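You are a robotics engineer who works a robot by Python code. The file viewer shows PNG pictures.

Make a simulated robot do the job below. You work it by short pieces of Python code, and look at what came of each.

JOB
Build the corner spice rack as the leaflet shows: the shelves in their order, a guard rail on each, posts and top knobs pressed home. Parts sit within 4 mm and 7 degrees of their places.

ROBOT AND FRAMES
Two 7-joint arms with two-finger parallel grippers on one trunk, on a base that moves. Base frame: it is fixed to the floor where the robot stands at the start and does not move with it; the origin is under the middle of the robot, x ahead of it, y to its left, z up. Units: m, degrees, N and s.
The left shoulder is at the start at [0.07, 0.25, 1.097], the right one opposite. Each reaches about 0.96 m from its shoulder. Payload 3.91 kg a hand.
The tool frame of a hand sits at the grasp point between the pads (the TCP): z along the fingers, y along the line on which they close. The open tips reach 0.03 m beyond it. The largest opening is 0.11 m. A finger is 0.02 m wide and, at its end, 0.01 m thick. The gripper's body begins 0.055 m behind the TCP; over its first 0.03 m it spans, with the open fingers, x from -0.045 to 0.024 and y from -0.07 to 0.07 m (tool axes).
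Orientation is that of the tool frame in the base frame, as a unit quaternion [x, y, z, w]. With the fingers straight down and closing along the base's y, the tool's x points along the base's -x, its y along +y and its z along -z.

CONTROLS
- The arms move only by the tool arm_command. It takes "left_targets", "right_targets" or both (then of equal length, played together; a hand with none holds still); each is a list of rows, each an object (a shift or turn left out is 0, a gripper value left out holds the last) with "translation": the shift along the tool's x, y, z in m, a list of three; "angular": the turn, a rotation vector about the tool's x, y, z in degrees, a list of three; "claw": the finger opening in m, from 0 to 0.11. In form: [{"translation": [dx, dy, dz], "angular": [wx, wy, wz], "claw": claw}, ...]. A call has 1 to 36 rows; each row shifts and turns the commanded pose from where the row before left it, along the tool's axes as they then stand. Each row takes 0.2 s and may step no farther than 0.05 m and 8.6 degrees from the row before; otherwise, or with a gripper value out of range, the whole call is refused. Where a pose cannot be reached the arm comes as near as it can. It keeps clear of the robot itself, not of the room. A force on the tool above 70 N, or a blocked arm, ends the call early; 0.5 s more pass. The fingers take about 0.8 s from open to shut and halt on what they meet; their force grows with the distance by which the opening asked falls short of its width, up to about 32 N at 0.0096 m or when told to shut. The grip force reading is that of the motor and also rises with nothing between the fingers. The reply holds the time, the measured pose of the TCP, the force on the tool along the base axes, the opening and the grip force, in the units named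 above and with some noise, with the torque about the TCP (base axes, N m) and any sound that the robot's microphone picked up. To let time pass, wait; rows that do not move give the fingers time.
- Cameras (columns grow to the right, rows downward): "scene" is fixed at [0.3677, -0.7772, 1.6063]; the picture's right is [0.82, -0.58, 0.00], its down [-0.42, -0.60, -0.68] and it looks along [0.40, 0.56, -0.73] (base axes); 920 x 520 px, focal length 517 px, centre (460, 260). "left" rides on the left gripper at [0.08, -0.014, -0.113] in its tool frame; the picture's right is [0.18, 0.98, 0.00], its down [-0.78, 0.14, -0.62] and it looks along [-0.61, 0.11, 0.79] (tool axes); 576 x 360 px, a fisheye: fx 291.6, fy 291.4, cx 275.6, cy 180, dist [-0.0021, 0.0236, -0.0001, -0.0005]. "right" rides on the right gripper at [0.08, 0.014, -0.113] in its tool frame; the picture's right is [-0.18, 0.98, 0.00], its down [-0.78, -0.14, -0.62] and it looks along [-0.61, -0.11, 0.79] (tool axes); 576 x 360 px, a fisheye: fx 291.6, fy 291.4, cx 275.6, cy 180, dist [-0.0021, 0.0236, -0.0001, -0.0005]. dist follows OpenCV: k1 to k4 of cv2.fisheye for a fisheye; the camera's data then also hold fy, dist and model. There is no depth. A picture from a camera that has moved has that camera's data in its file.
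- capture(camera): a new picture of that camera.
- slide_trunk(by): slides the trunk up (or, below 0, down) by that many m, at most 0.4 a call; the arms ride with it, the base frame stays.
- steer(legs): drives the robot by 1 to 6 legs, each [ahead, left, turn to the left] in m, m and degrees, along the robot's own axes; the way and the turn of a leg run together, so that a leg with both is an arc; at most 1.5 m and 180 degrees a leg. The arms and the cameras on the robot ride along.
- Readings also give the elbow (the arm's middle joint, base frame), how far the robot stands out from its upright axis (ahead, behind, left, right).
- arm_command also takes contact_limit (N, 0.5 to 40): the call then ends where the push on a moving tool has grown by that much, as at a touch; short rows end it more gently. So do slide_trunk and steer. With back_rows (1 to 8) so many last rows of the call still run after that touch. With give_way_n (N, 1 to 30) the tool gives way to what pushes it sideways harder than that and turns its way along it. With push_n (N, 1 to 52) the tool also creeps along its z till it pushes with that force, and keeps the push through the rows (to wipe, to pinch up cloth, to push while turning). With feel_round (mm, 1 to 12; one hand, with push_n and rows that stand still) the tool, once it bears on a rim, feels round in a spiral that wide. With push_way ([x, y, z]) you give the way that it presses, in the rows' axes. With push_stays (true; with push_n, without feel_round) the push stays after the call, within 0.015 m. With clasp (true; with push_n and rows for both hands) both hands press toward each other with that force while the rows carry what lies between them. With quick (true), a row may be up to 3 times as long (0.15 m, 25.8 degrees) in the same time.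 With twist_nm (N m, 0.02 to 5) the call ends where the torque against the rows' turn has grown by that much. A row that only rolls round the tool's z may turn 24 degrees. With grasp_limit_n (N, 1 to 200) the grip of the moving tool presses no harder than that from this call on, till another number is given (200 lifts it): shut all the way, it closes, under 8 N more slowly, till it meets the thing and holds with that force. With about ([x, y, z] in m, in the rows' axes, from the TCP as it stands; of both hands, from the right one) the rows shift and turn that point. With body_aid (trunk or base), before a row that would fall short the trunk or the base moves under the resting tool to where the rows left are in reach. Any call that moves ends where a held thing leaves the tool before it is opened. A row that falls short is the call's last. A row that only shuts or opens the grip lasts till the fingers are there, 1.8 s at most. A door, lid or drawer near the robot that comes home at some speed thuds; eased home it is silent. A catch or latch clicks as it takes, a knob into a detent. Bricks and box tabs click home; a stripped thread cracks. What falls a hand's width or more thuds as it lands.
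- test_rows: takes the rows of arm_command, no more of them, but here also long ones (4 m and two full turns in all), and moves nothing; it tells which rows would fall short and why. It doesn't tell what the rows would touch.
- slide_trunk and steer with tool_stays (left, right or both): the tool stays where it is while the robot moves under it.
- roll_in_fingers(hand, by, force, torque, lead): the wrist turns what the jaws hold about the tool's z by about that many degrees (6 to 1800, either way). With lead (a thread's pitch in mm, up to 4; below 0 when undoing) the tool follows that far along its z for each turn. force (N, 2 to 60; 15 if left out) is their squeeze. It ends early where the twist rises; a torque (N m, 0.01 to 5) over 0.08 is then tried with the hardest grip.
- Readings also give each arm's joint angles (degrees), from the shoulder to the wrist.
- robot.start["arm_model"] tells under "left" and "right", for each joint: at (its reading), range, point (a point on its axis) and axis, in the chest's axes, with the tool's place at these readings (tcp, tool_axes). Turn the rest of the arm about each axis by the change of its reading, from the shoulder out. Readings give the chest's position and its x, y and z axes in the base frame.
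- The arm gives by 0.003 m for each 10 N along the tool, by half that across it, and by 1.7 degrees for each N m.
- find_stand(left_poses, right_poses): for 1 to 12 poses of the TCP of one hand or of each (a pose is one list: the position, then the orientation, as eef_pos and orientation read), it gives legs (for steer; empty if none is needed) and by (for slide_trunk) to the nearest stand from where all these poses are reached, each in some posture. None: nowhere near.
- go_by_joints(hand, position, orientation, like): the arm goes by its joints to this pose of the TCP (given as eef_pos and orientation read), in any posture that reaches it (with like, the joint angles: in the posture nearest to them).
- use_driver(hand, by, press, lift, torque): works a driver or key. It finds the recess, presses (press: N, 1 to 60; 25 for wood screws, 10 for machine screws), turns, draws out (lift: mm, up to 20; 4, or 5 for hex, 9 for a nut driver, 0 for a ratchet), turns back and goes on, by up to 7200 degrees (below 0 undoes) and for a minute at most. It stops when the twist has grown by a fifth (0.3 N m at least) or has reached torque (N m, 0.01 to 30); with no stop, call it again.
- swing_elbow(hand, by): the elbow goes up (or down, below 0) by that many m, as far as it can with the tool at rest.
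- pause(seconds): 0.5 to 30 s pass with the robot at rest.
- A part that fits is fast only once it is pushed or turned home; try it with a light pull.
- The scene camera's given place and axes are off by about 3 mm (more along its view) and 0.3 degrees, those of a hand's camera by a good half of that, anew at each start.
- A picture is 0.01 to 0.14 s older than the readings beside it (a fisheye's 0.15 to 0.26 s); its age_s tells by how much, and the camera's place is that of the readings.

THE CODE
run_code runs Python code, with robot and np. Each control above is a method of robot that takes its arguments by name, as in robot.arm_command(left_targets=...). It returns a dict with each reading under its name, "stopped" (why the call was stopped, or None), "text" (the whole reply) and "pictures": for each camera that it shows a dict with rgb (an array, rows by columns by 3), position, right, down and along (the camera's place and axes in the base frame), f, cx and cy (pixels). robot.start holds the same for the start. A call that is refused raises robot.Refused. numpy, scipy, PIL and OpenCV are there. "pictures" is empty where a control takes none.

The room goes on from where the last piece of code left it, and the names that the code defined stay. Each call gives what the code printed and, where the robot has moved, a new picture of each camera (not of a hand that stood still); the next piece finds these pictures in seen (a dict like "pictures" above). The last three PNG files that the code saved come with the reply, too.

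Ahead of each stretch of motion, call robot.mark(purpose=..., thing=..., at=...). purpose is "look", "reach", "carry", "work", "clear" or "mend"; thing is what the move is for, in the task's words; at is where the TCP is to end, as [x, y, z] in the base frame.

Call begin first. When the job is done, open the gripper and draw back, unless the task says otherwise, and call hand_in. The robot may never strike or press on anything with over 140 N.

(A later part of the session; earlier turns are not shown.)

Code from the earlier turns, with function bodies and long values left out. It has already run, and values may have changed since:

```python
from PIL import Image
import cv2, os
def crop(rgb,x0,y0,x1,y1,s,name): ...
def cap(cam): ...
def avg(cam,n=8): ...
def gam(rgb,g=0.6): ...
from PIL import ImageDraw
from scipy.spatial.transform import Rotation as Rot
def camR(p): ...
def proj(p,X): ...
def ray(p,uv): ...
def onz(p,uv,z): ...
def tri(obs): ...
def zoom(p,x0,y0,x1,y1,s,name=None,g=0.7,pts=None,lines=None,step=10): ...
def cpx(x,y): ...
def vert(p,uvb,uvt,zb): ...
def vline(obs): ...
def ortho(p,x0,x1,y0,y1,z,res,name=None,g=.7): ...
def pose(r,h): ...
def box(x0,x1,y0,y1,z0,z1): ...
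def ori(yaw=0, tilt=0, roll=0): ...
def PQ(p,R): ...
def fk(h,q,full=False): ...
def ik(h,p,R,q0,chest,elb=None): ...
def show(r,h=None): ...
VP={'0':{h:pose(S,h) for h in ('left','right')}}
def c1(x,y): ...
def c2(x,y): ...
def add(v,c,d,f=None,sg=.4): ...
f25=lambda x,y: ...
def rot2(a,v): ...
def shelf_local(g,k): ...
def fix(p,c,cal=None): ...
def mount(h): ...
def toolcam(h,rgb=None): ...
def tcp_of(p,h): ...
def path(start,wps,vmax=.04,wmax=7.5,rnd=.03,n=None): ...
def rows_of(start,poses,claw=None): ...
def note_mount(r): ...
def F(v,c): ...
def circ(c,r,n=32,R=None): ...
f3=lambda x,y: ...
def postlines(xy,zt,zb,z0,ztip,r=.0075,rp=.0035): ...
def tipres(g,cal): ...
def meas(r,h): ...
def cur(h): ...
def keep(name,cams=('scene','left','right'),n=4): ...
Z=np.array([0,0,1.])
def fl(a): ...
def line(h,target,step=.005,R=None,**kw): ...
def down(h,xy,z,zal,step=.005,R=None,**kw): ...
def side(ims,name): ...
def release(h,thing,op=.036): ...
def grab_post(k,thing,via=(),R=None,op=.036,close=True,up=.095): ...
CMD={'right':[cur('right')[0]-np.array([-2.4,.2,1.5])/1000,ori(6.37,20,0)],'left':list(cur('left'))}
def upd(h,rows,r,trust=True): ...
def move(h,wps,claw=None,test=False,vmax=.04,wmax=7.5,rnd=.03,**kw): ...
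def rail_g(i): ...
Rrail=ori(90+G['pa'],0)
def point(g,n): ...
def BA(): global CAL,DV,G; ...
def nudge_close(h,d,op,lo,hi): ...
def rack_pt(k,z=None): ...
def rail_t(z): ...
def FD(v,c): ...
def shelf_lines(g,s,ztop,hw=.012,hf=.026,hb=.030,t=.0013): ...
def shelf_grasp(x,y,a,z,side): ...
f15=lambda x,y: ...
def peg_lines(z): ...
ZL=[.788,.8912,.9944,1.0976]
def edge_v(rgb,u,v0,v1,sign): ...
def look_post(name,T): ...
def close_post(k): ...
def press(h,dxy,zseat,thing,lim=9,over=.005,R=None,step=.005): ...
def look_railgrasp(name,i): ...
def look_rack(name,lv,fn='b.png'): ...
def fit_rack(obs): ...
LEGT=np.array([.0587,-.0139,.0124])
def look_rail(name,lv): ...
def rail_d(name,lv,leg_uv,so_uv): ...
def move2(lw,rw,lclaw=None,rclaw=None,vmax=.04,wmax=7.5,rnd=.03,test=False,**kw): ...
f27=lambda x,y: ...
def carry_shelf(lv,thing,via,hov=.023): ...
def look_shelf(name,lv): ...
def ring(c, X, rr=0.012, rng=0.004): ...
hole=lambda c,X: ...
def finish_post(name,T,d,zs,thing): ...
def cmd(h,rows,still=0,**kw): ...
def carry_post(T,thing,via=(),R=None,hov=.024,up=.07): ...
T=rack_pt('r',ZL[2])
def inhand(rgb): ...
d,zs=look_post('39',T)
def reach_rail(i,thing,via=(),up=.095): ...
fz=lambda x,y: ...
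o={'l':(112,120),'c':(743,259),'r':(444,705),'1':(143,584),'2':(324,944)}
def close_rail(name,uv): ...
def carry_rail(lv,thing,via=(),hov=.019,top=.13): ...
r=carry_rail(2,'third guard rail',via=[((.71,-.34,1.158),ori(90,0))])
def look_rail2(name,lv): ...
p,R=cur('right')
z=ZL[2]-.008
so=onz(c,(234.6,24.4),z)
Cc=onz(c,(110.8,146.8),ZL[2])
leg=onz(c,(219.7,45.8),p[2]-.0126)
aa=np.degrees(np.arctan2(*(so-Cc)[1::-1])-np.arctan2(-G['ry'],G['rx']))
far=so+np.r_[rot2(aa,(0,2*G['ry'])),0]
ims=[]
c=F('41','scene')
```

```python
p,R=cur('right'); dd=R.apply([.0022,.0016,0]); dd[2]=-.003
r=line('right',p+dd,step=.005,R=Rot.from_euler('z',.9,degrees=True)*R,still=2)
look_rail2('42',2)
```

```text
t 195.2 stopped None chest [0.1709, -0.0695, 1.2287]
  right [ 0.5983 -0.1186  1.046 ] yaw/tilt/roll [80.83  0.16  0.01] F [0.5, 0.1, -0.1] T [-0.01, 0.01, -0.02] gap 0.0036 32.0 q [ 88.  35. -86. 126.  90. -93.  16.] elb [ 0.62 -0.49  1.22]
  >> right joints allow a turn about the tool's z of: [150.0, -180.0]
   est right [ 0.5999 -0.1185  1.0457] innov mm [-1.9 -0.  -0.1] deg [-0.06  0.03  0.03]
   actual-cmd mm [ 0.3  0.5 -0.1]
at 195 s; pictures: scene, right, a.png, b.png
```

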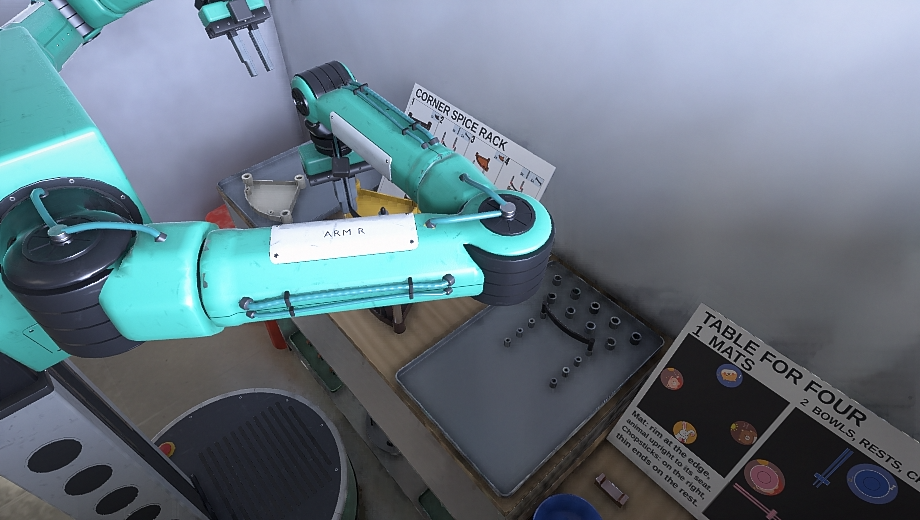

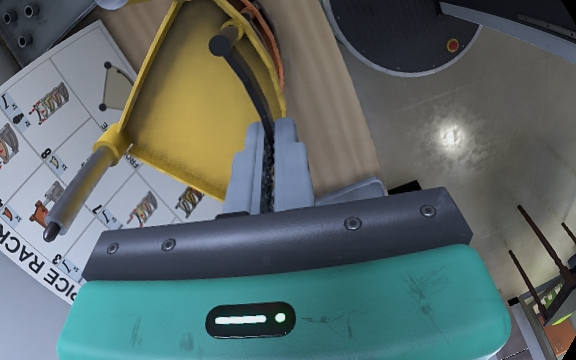

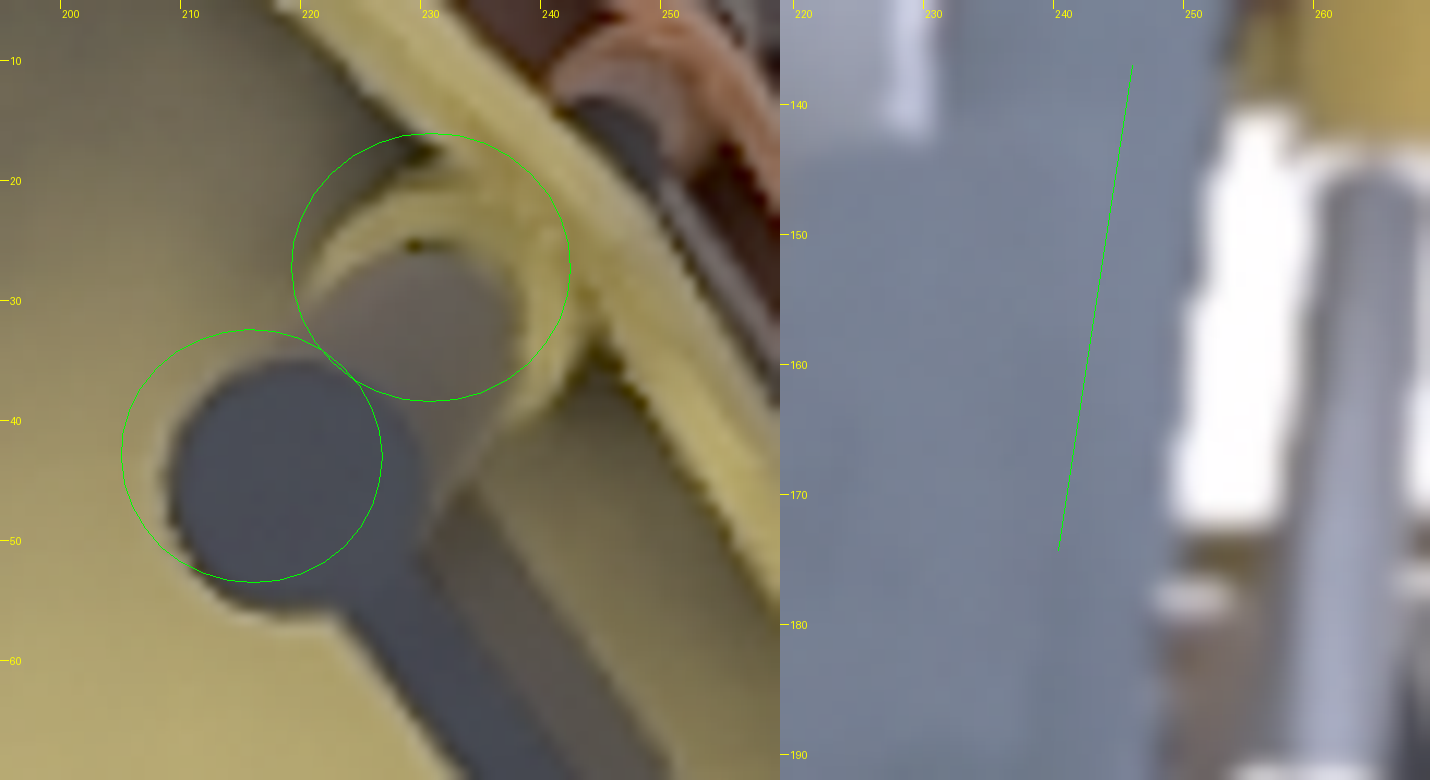

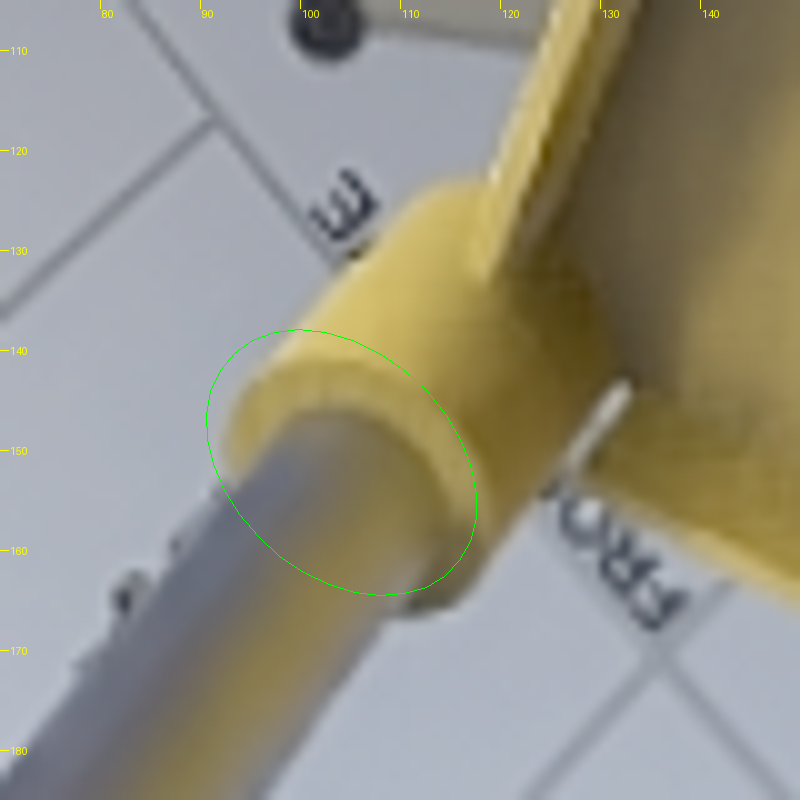

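```python
d=rail_d('42',2,(219.7,45.8),(232.3,30.6))
p,R=cur('right'); robot.mark(purpose='carry',thing='third guard rail',at=fl([*p[:2],ZL[2]+.0356]))
r=down('right',p[:2]+d*.7/1000,ZL[2]+.0332,p[2]-.003,step=.003,contact_limit=5)
keep('43'); c=F('43','right')
a=zoom(c,195,5,260,70,12,g=.55)
c=F('43','left'); b=zoom(c,225,110,315,220,7); side([a,b],'a.png')
```

```text
[1.0936 0.4064]
t 197.2 stopped stopped in row 7 (right hand): the force on the tool changed by as much as was asked; the commanded pose now lies on the row's line, as far along as the tool got chest [0.1711, -0.0691, 1.2286]
  right [ 0.6004 -0.1182  1.0289] yaw/tilt/roll [80.92  0.24  0.1 ] F [1.1, 2.1, -0.1] T [0.1, -0.01, 0.05] gap 0.0036 31.9 q [ 86.  35. -87. 126.  88. -92.  16.] elb [ 0.62 -0.49  1.21]
  >> right joints allow a turn about the tool's z of: [150.0, -180.0] | stopped in row 7 (right hand): the force on the tool changed by as much as was asked; the commanded pose now lies on the row's line, as far along as the tool got
   est right [ 0.6007 -0.1179  1.0294] innov mm [0.1 0.3 2. ] deg [0.05 0.06 0.07]
   actual-cmd mm [ 0.4  0.7 -0. ]
at 197 s; pictures: scene, right, a.png
```

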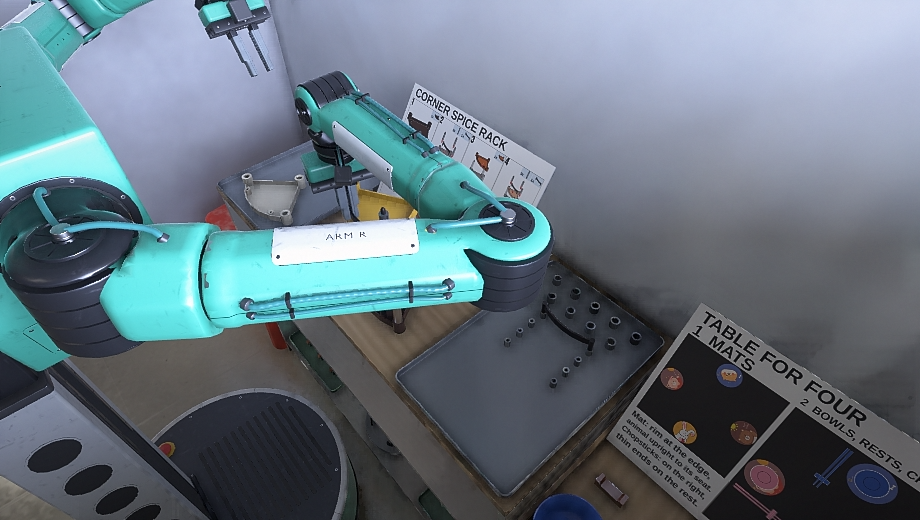

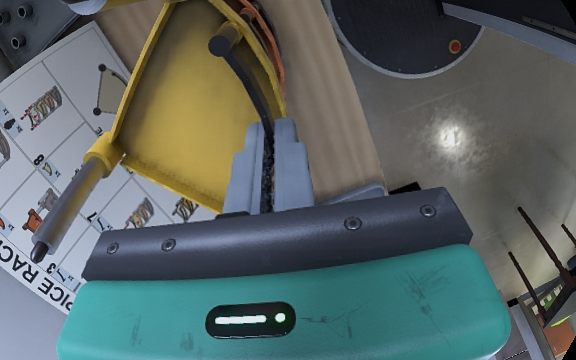

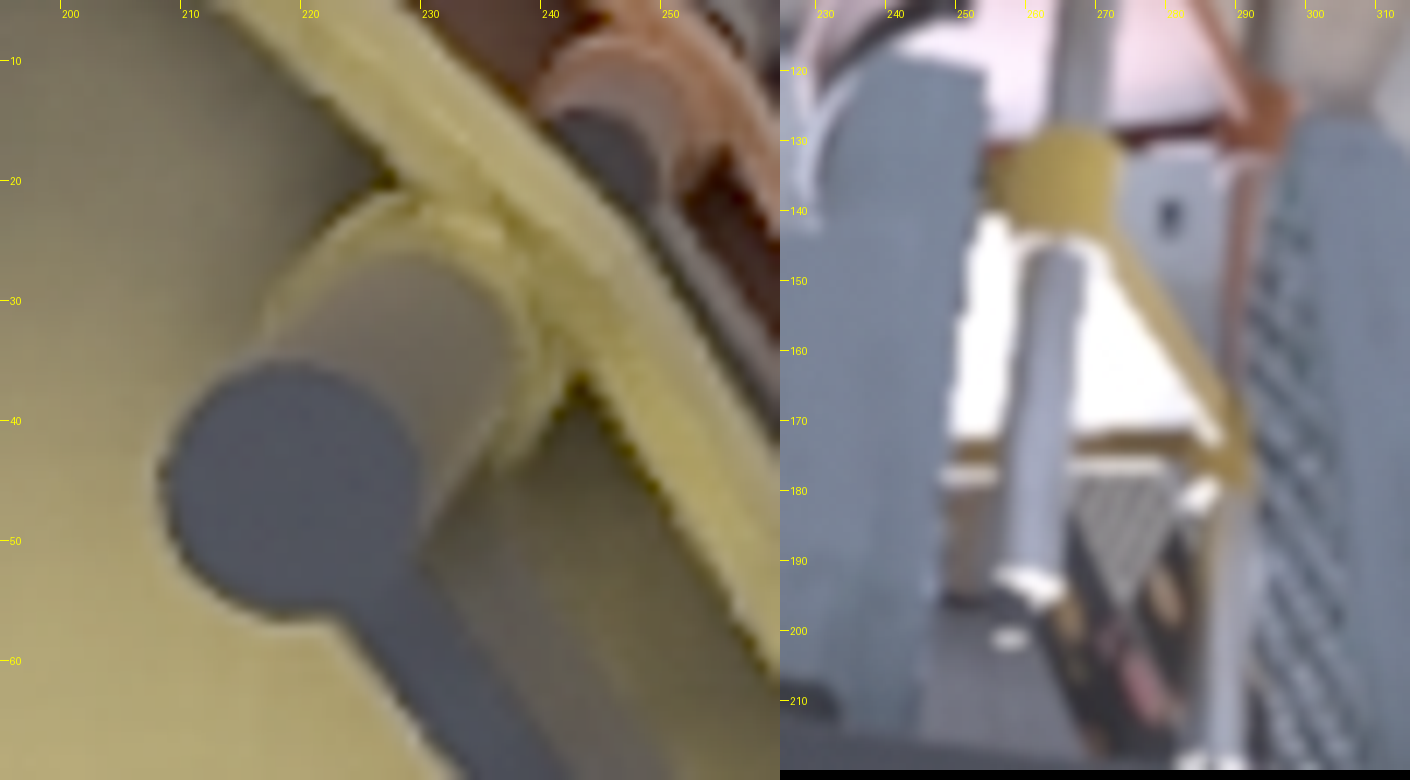

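```python
release('right','third guard rail',.022)
g,Rg=shelf_grasp(G['wx'],G['wy'],G['wa'],.7985,'R'); g=g+Rg.apply([0,-.0012,0]); print(g)
p,R0=CMD['right']; gr=rail_g(3)+[-.0035,0,0]
robot.mark(purpose='reach',thing='white shelf',at=fl(g))
def move2(lw,rw,lclaw=None,rclaw=None,vmax=.04,wmax=7.5,rnd=.03,test=False,still=0,**kw):
    sl,sr=tuple(CMD['left']),tuple(CMD['right'])
    n=max(len(path(sl,lw,vmax,wmax,rnd)),len(path(sr,rw,vmax,wmax,rnd))); z=[{'translation':[0,0,0]}]*still
    L=rows_of(sl,path(sl,lw,vmax,wmax,rnd,n),lclaw)+z; Rr_=rows_of(sr,path(sr,rw,vmax,wmax,rnd,n),rclaw)+z
    t=robot.test_rows(left_targets=L,right_targets=Rr_); print(n,t['text'])
    if test: return t
    assert 'every row is in reach' in t['text']
    r=robot.arm_command(left_targets=L,right_targets=Rr_,**kw); show(r); upd('left',L,r); upd('right',Rr_,r); return r
r=move2([(g+Z*.13,Rg),(g+Z*.016,Rg)],[(p+Z*.115,R0),((.71,-.34,1.13),ori(90,0)),(gr+Z*.08,Rrail),(gr+Z*.025,Rrail)],still=1)
keep('44')
Ls=shelf_lines(G,'w',0,.011,.0235,.027)
c=F('44','left'); zoom(c,0,0,360,220,4,'a.png',g=1,lines=[proj(c,L) for L in Ls[:6:2]],step=20)
look_rack('44',2)
```

```text
t 197.8 stopped None chest [0.1709, -0.0696, 1.2287]
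  right [ 0.6004 -0.1199  1.0314] yaw/tilt/roll [80.92  0.24  0.1 ] F [0.0, 0.0, 0.2] T [-0.01, 0.02, 0.0] gap 0.0215 0.2 q [ 86.  35. -87. 126.  88. -92.  16.] elb [ 0.62 -0.49  1.21]
  >> right joints allow a turn about the tool's z of: [150.0, -180.0]
   est right [ 0.6004 -0.1187  1.0302] innov mm [-0.5 -1.6  1.6] deg [0.01 0.08 0.03]
   actual-cmd mm [ 0.1 -0.1  0.7]
[0.607  0.2701 0.7985]
20 every row is in reach
t 202.2 stopped None chest [0.1714, -0.0726, 1.2273]
  left [0.6079 0.2723 0.8142] yaw/tilt/roll [-127.54   -0.05   -0.1 ] F [-0.5, -0.3, -0.3] T [0.02, 0.0, -0.01] gap 0.0225 0.0 q [ 48.  58. -74. 113.  62. -80. -79.] elb [0.35 0.53 1.08]
  right [ 0.86   -0.4189  0.8495] yaw/tilt/roll [96.32  0.07 -0.25] F [0.0, 0.6, -0.3] T [0.0, -0.01, -0.02] gap 0.0215 0.1 q [ 70.  52. -86.  76.  80. -75. -65.] elb [ 0.54 -0.59  1.14]
  >> left joints allow a turn about the tool's z of: [90.0, -280.0] | right joints allow a turn about the tool's z of: [240.0, -100.0]
   est left [0.608  0.271  0.8143] innov mm [ 0.8  0.8 -0.1] deg [-0.05  0.09 -0.33]
   actual-cmd mm [ 1.   0.8 -0.2]
   est right [ 0.8603 -0.4196  0.8492] innov mm [ 0.5 -0.9 -0.4] deg [-0.06 -0.28 -0.06]
   actual-cmd mm [ 0.3 -0.2 -0.7]
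[[346.7, 148.3], [416.6, 163.7], [382.9, 213.0], [349.7, 199.8], [370.2, 240.1]]
crop origin 334 136 scale 9
at 202 s; pictures: scene, right, left, a.png, b.png
```

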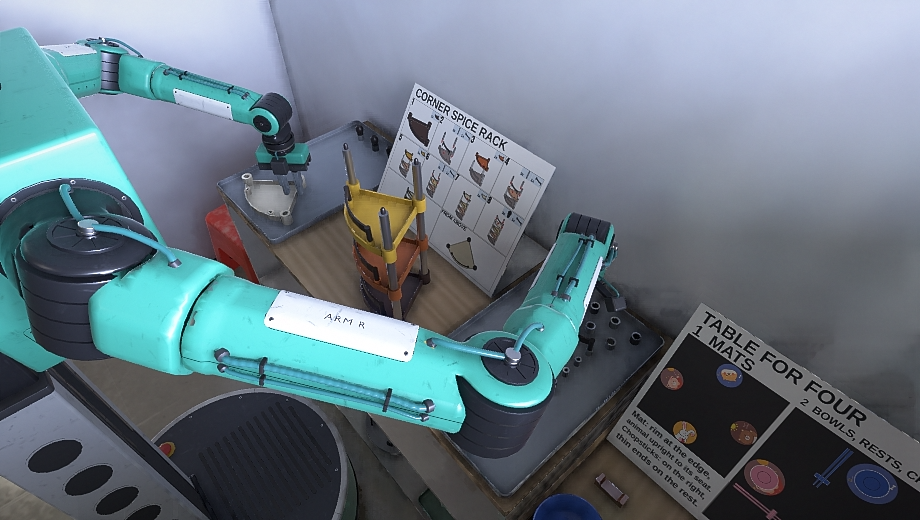

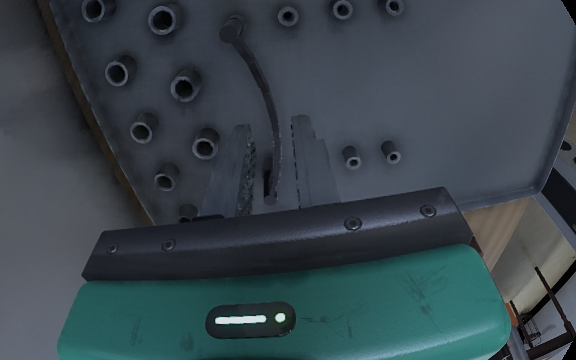

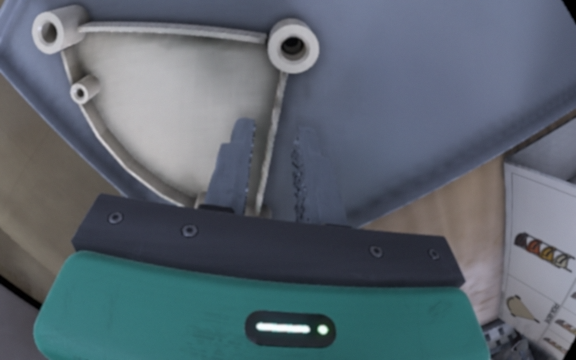

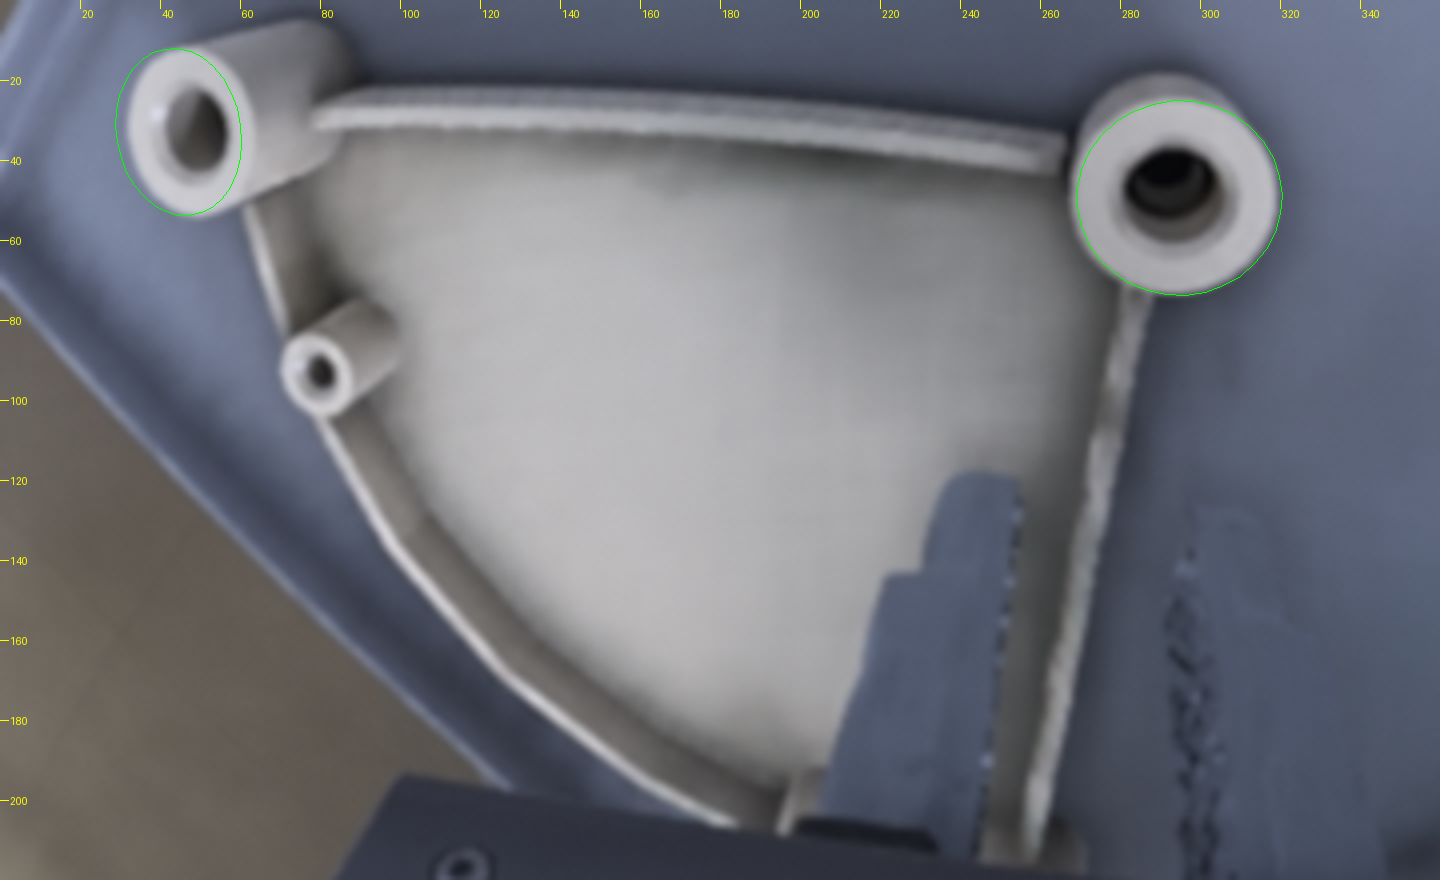

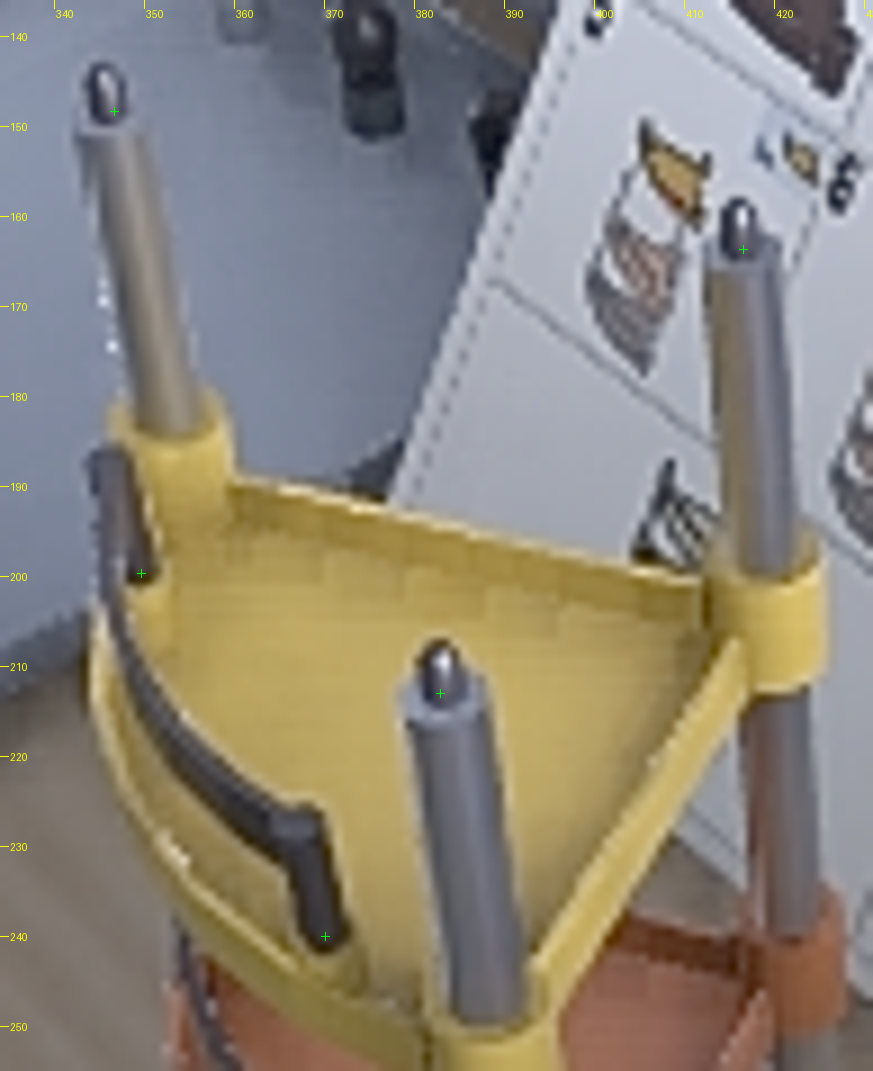

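```python
c=F('44','scene'); fz=lambda x,y:(334+x/9,136+y/9)
o={'l':(109,113),'c':(741,251),'r':(443,697)}
PT={k:onz(c,fz(*o[k]),ZL[2]+.076) for k in o}; print([np.linalg.norm(PT[a]-PT[b]) for a,b in ('lc','rc','lr')])
fit_rack([(c,k,ZL[2]+.076,fz(*uv),.3) for k,uv in o.items()])
def pair_z(c,a,b,D=.135):
    z=G['zo']; h=c['position'][2]-z; return c['position'][2]-h*D/np.linalg.norm(onz(c,a,z)-onz(c,b,z))
print('27',pair_z(F('27','left'),(293.5,46.75),(42.25,30.25)),'28',pair_z(F('28','left'),(298.5,53.0),(26.3,35.6)))
c=F('44','left'); p,R=cur('left'); zw=pair_z(c,(293.75,48.75),(47.3,32.75)); print('44',zw)
w=[R.inv().apply(onz(c,f27(*uv),zw-.011)-p) for uv in [(1034,835),(1132,310)]]; print(w)
print([R.inv().apply(onz(c,uv,zw)-p) for uv in [(293.75,48.75),(47.3,32.75)]])
w=np.mean(w,0)
xy=(p+R.apply([-.001,w[1]+.0004,0]))[:2]
r=down('left',xy,zw+.0065,.806,contact_limit=3)
r=cmd('left',[{'claw':0.0}],still=1)
keep('45',('left',)); c=F('45','left'); zoom(c,0,0,360,220,4,'a.png',g=1,step=20)
```

```text
[np.float64(0.13528655071879436), np.float64(0.1349876806143089), np.float64(0.19167470552493843)]
rack [ 0.7274 -0.139  -9.3563] [ 0.2  0.7  0.  -0.1 -0.2 -0.4]
27 0.7922557199658069 28 0.7917069988013273
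44 0.7891686477207938
[array([-0.0629,  0.0001,  0.036 ]), array([ 0.0327, -0.0009,  0.0361])]
[array([0.0515, 0.0004, 0.0251]), array([ 0.0509, -0.1346,  0.0254])]
t 203.8 stopped stopped in row 4 (left hand): the force on the tool changed by as much as was asked; the commanded pose now lies on the row's line, as far along as the tool got chest [0.1713, -0.0726, 1.2272]
  left [0.6059 0.27   0.799 ] yaw/tilt/roll [-127.54    0.     -0.26] F [0.3, 0.5, 0.1] T [0.04, 0.0, -0.01] gap 0.0225 0.1 q [ 47.  57. -75. 111.  61. -79. -79.] elb [0.35 0.53 1.07]
  >> left joints allow a turn about the tool's z of: [100.0, -290.0] | stopped in row 4 (left hand): the force on the tool changed by as much as was asked; the commanded pose now lies on the row's line, as far along as the tool got
   est left [0.6064 0.27   0.7979] innov mm [-1.  -0.1  2.3] deg [ 0.06  0.07 -0.07]
   actual-cmd mm [-0.1  0.6 -0. ]
t 204.6 stopped None chest [0.1713, -0.0726, 1.2272]
  left [0.6059 0.2705 0.7991] yaw/tilt/roll [-127.54    0.     -0.26] F [-0.3, 0.6, -0.2] T [-0.08, 0.02, -0.06] gap 0.0022 32.1 q [ 47.  57. -75. 111.  61. -79. -80.] elb [0.35 0.53 1.07]
  >> left joints allow a turn about the tool's z of: [100.0, -290.0]
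   est left [0.6063 0.2702 0.7985] innov mm [-0.2  0.4  1.1] deg [-0.03  0.04  0.02]
   actual-cmd mm [-0.1  0.8  0.5]
at 205 s; pictures: scene, left, a.png
```

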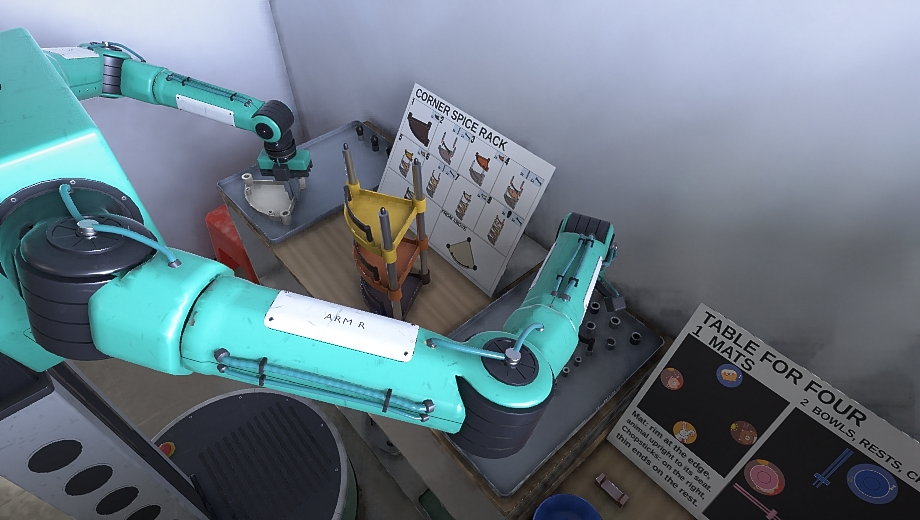

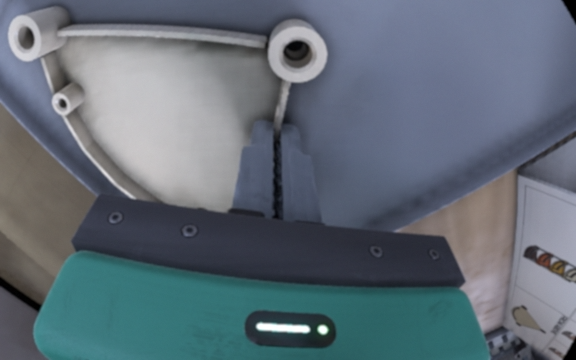

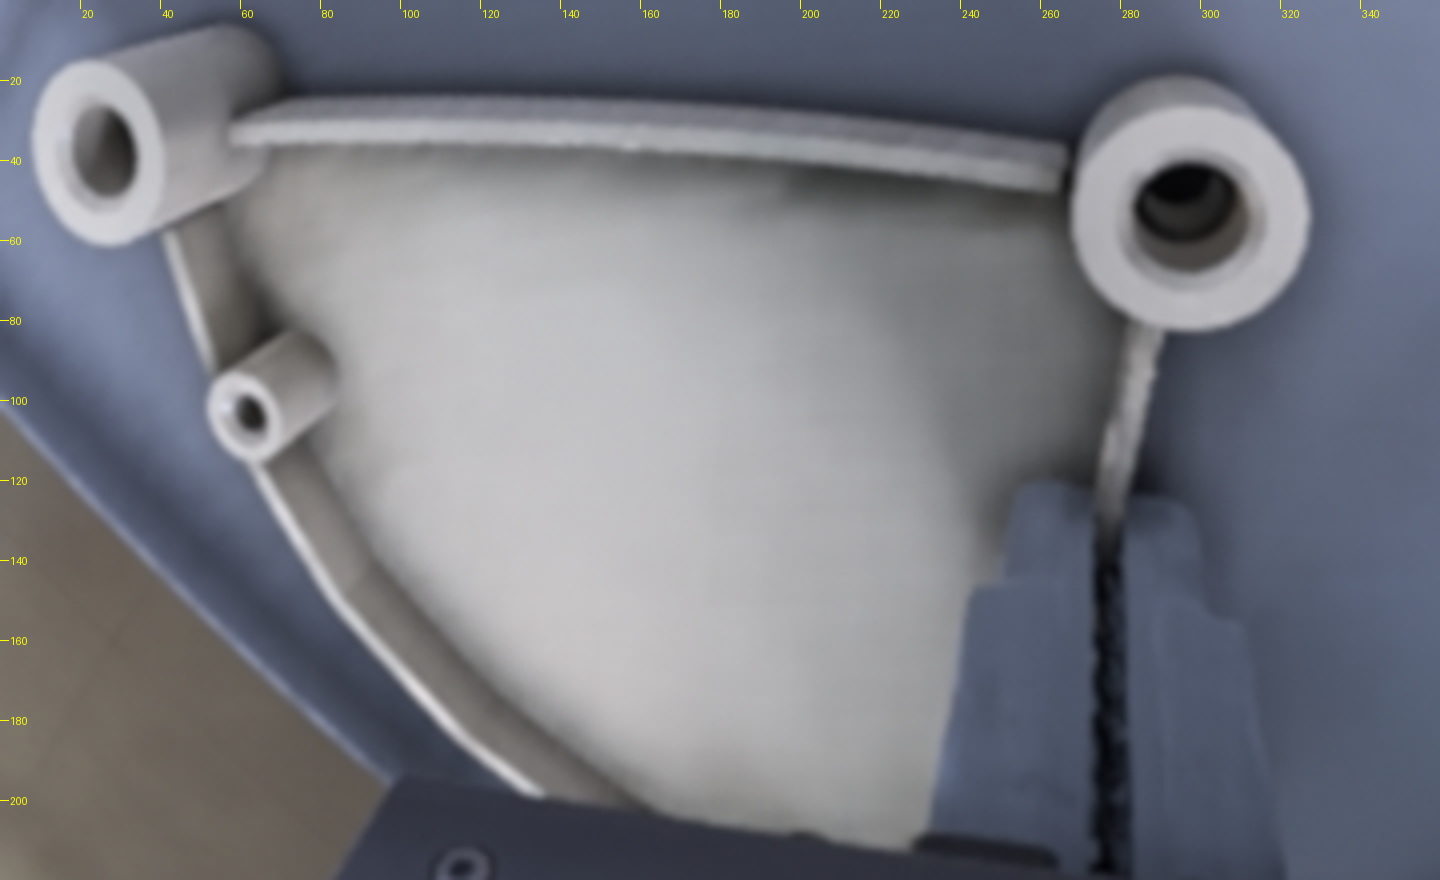

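```python
c=F('45','left'); p,R=cur('left'); zw=pair_z(c,(297.7,54.6),(24.7,38.0)); print(zw)
Ct=R.inv().apply(onz(c,(297.7,54.6),zw)-p); Lt_=R.inv().apply(onz(c,(24.7,38.0),zw)-p); print(Ct,Lt_)
def carry_shelf(lv,thing,via,hov=.021):
    RT=ori(G['Aa']-135,0,-.4); T=rack_pt('c',ZL[lv])-RT.apply(Ct); print(T)
    p,R0=CMD['left']; wps=[(p+Z*.08,R0),(np.r_[via,T[2]+.045],ori(-135,0)),(T+Z*.045,RT),(T+Z*hov,RT)]
    t=move('left',wps,test=True,rnd=.04); assert 'every row' in t['text']
    robot.mark(purpose='carry',thing=thing,at=fl(T))
    move('left',wps,rnd=.04,still=3); return T
G['Aa']=-9.5; G['Ay']+=.001
T=carry_shelf(3,'white shelf',(.63,.17))
look_shelf('46',3)
```

```text
0.7922666017384387
[0.0531 0.0007 0.0062] [ 0.0527 -0.1343  0.0067]
[ 0.6838 -0.1684  1.1035]
21 every row is in reach
t 210.2 stopped None chest [0.1713, -0.0735, 1.2275]
  left [ 0.6862 -0.1676  1.1241] yaw/tilt/roll [-144.47   -0.07   -0.58] F [0.4, 0.4, -1.1] T [-0.02, -0.02, -0.01] gap 0.0022 32.0 q [ 96.  -2. -84.  85.  96. -97. -63.] elb [0.61 0.19 1.28]
  >> left joints allow a turn about the tool's z of: [100.0, -240.0]
   est left [ 0.6865 -0.1687  1.1245] innov mm [ 3.3 -0.3  0.5] deg [ 0.1  -0.12  0.07]
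   actual-cmd mm [ 2.5 -0.3 -0. ]
at 210 s; pictures: scene, left, a.png, b.png, c.png
```

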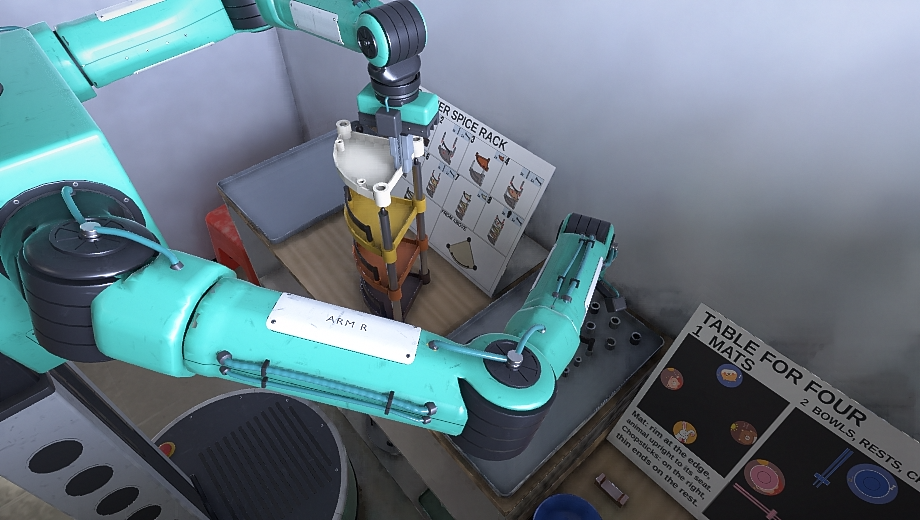

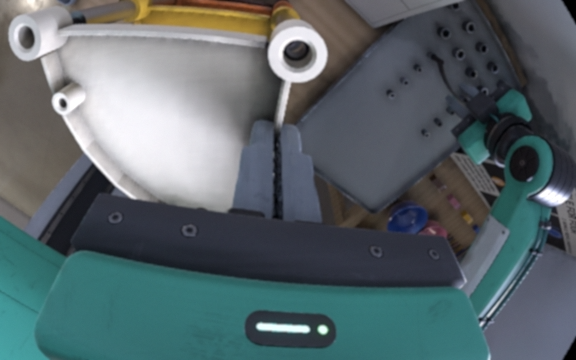

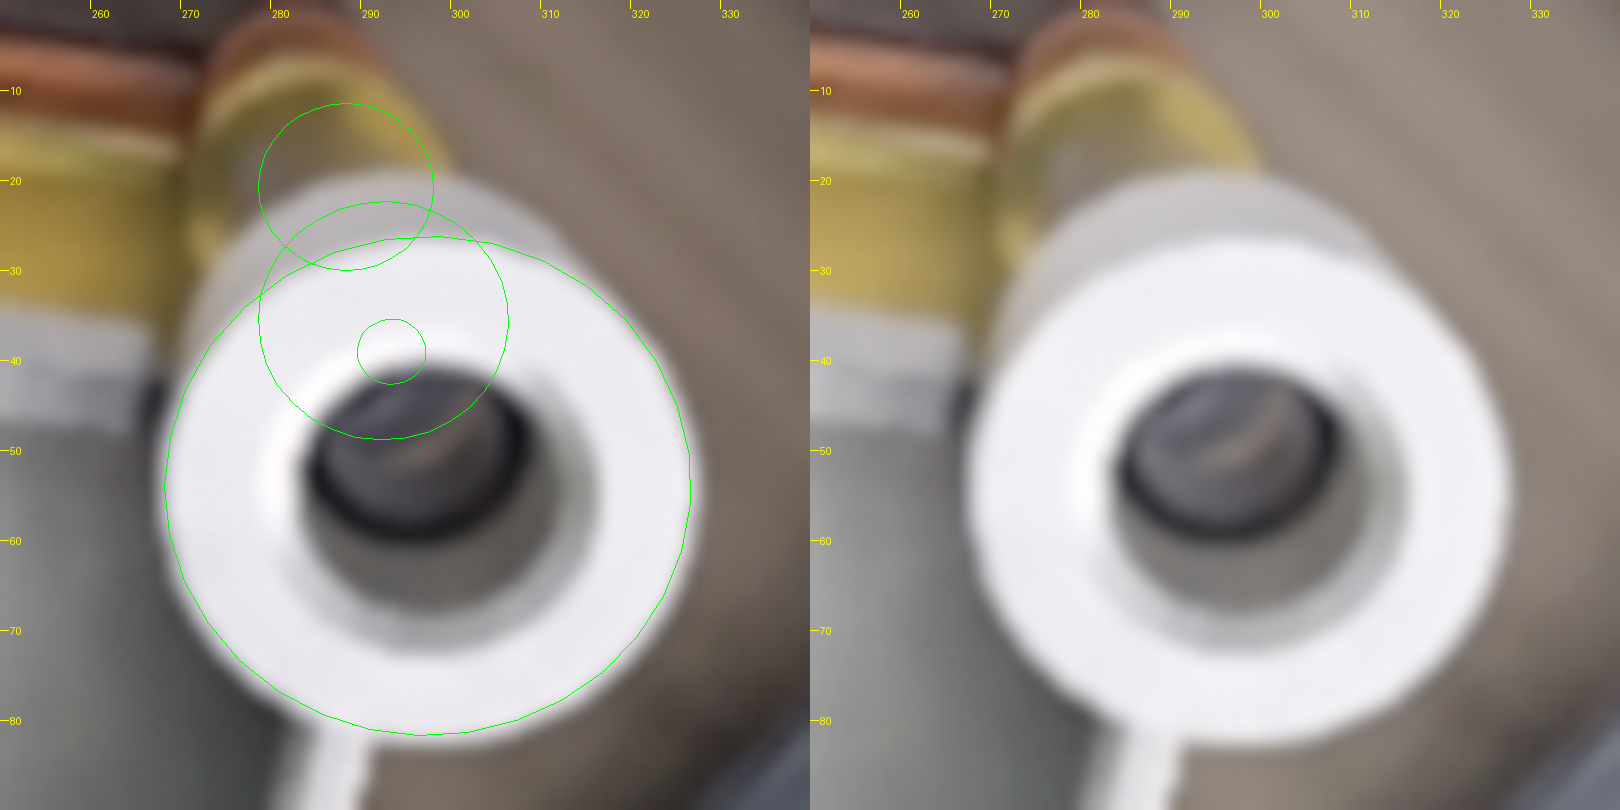

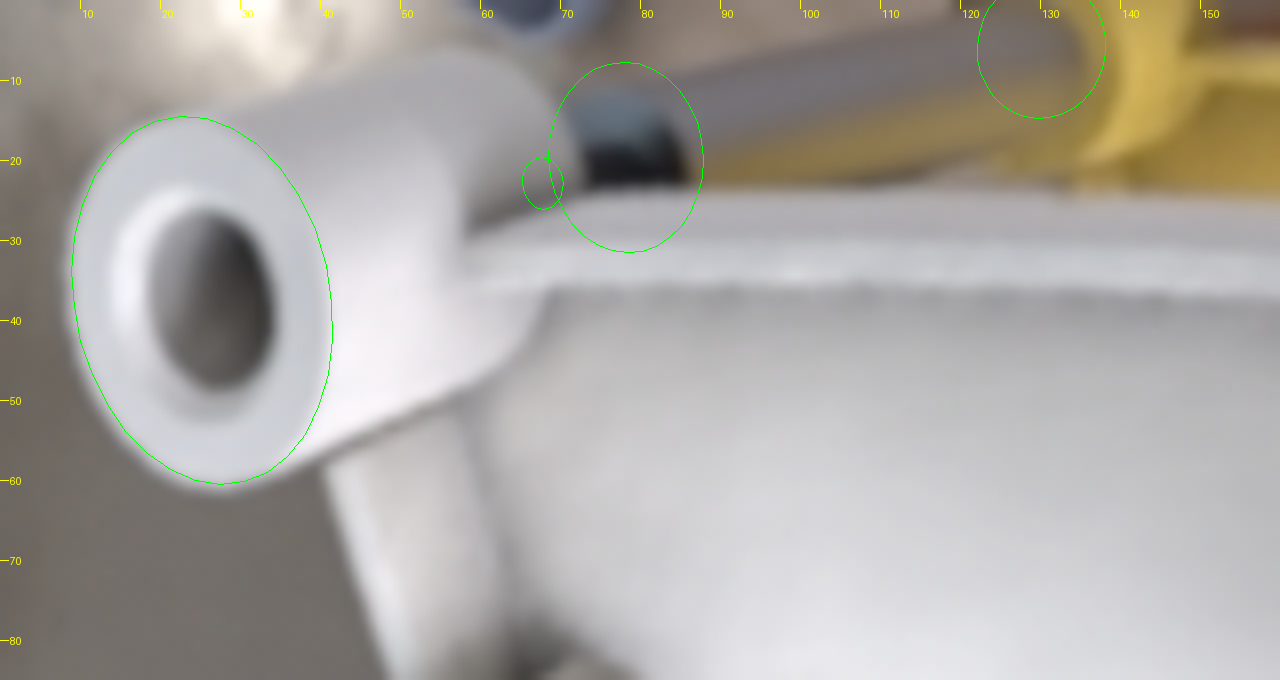

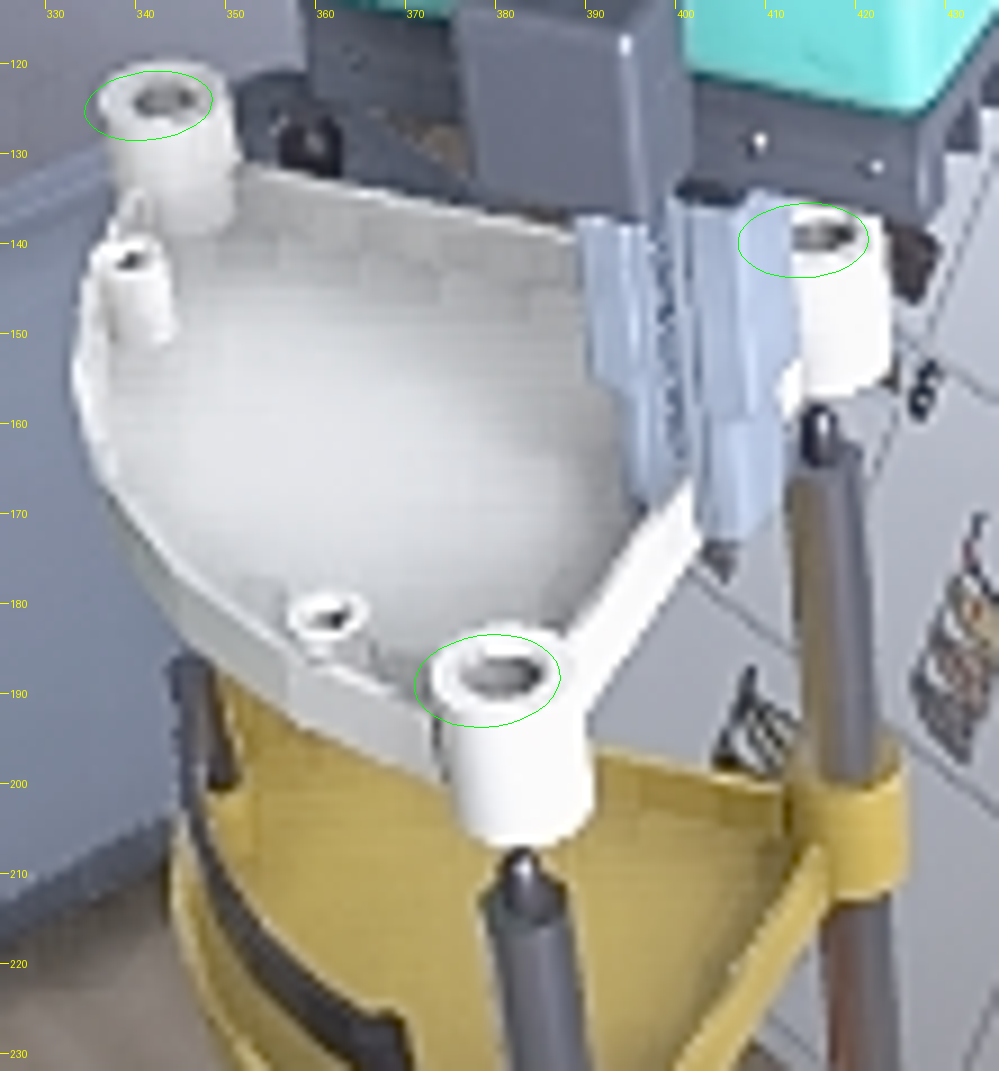

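```python
c=F('46','left'); p,R=cur('left'); z=ZL[3]-.027
d1=onz(c,(285.3,22.6),z-.076)-(p+R.apply(Ct)); d2=onz(c,(76.3,22.8),z)-(p+R.apply(Lt_))
c=F('46','scene'); zt=(p+R.apply(Ct))[2]; ds=[]
for k,dd in (('l',(16,-5)),('c',(16,-5)),('r',(15,-6))):
    X=rack_pt(k,zt); ds.append(PT[k]-onz(c,proj(c,X)[0]+np.array(dd)/9,zt))
D=np.array([d1,d2]+ds)[:,:2]; print(D*1000); d=(D[:2].mean(0)*.65+D[2:].mean(0)*.35)*.75
assert np.linalg.norm(d)<.004
r=line('left',p+np.r_[d,-.007],step=.004,still=3)
look_shelf('47',3)
```

```text
[[-2.8728  0.6692]
 [-2.4856  0.1519]
 [-3.3419 -0.3798]
 [-3.3195 -0.7671]
 [-2.6699 -1.5179]]
t 211.2 stopped None chest [0.1714, -0.0736, 1.2275]
  left [ 0.6847 -0.1678  1.1168] yaw/tilt/roll [-144.47   -0.07   -0.58] F [0.4, -0.1, -1.2] T [-0.07, -0.04, 0.01] gap 0.0022 32.1 q [ 96.  -2. -84.  86.  95. -96. -63.] elb [0.61 0.19 1.27]
  >> left joints allow a turn about the tool's z of: [100.0, -260.0]
   est left [ 0.6849 -0.1684  1.1171] innov mm [ 1.   0.7 -0.8] deg [ 0.   -0.03  0.03]
   actual-cmd mm [ 2.8  0.1 -0.4]
at 211 s; pictures: scene, left, a.png, b.png, c.png
```

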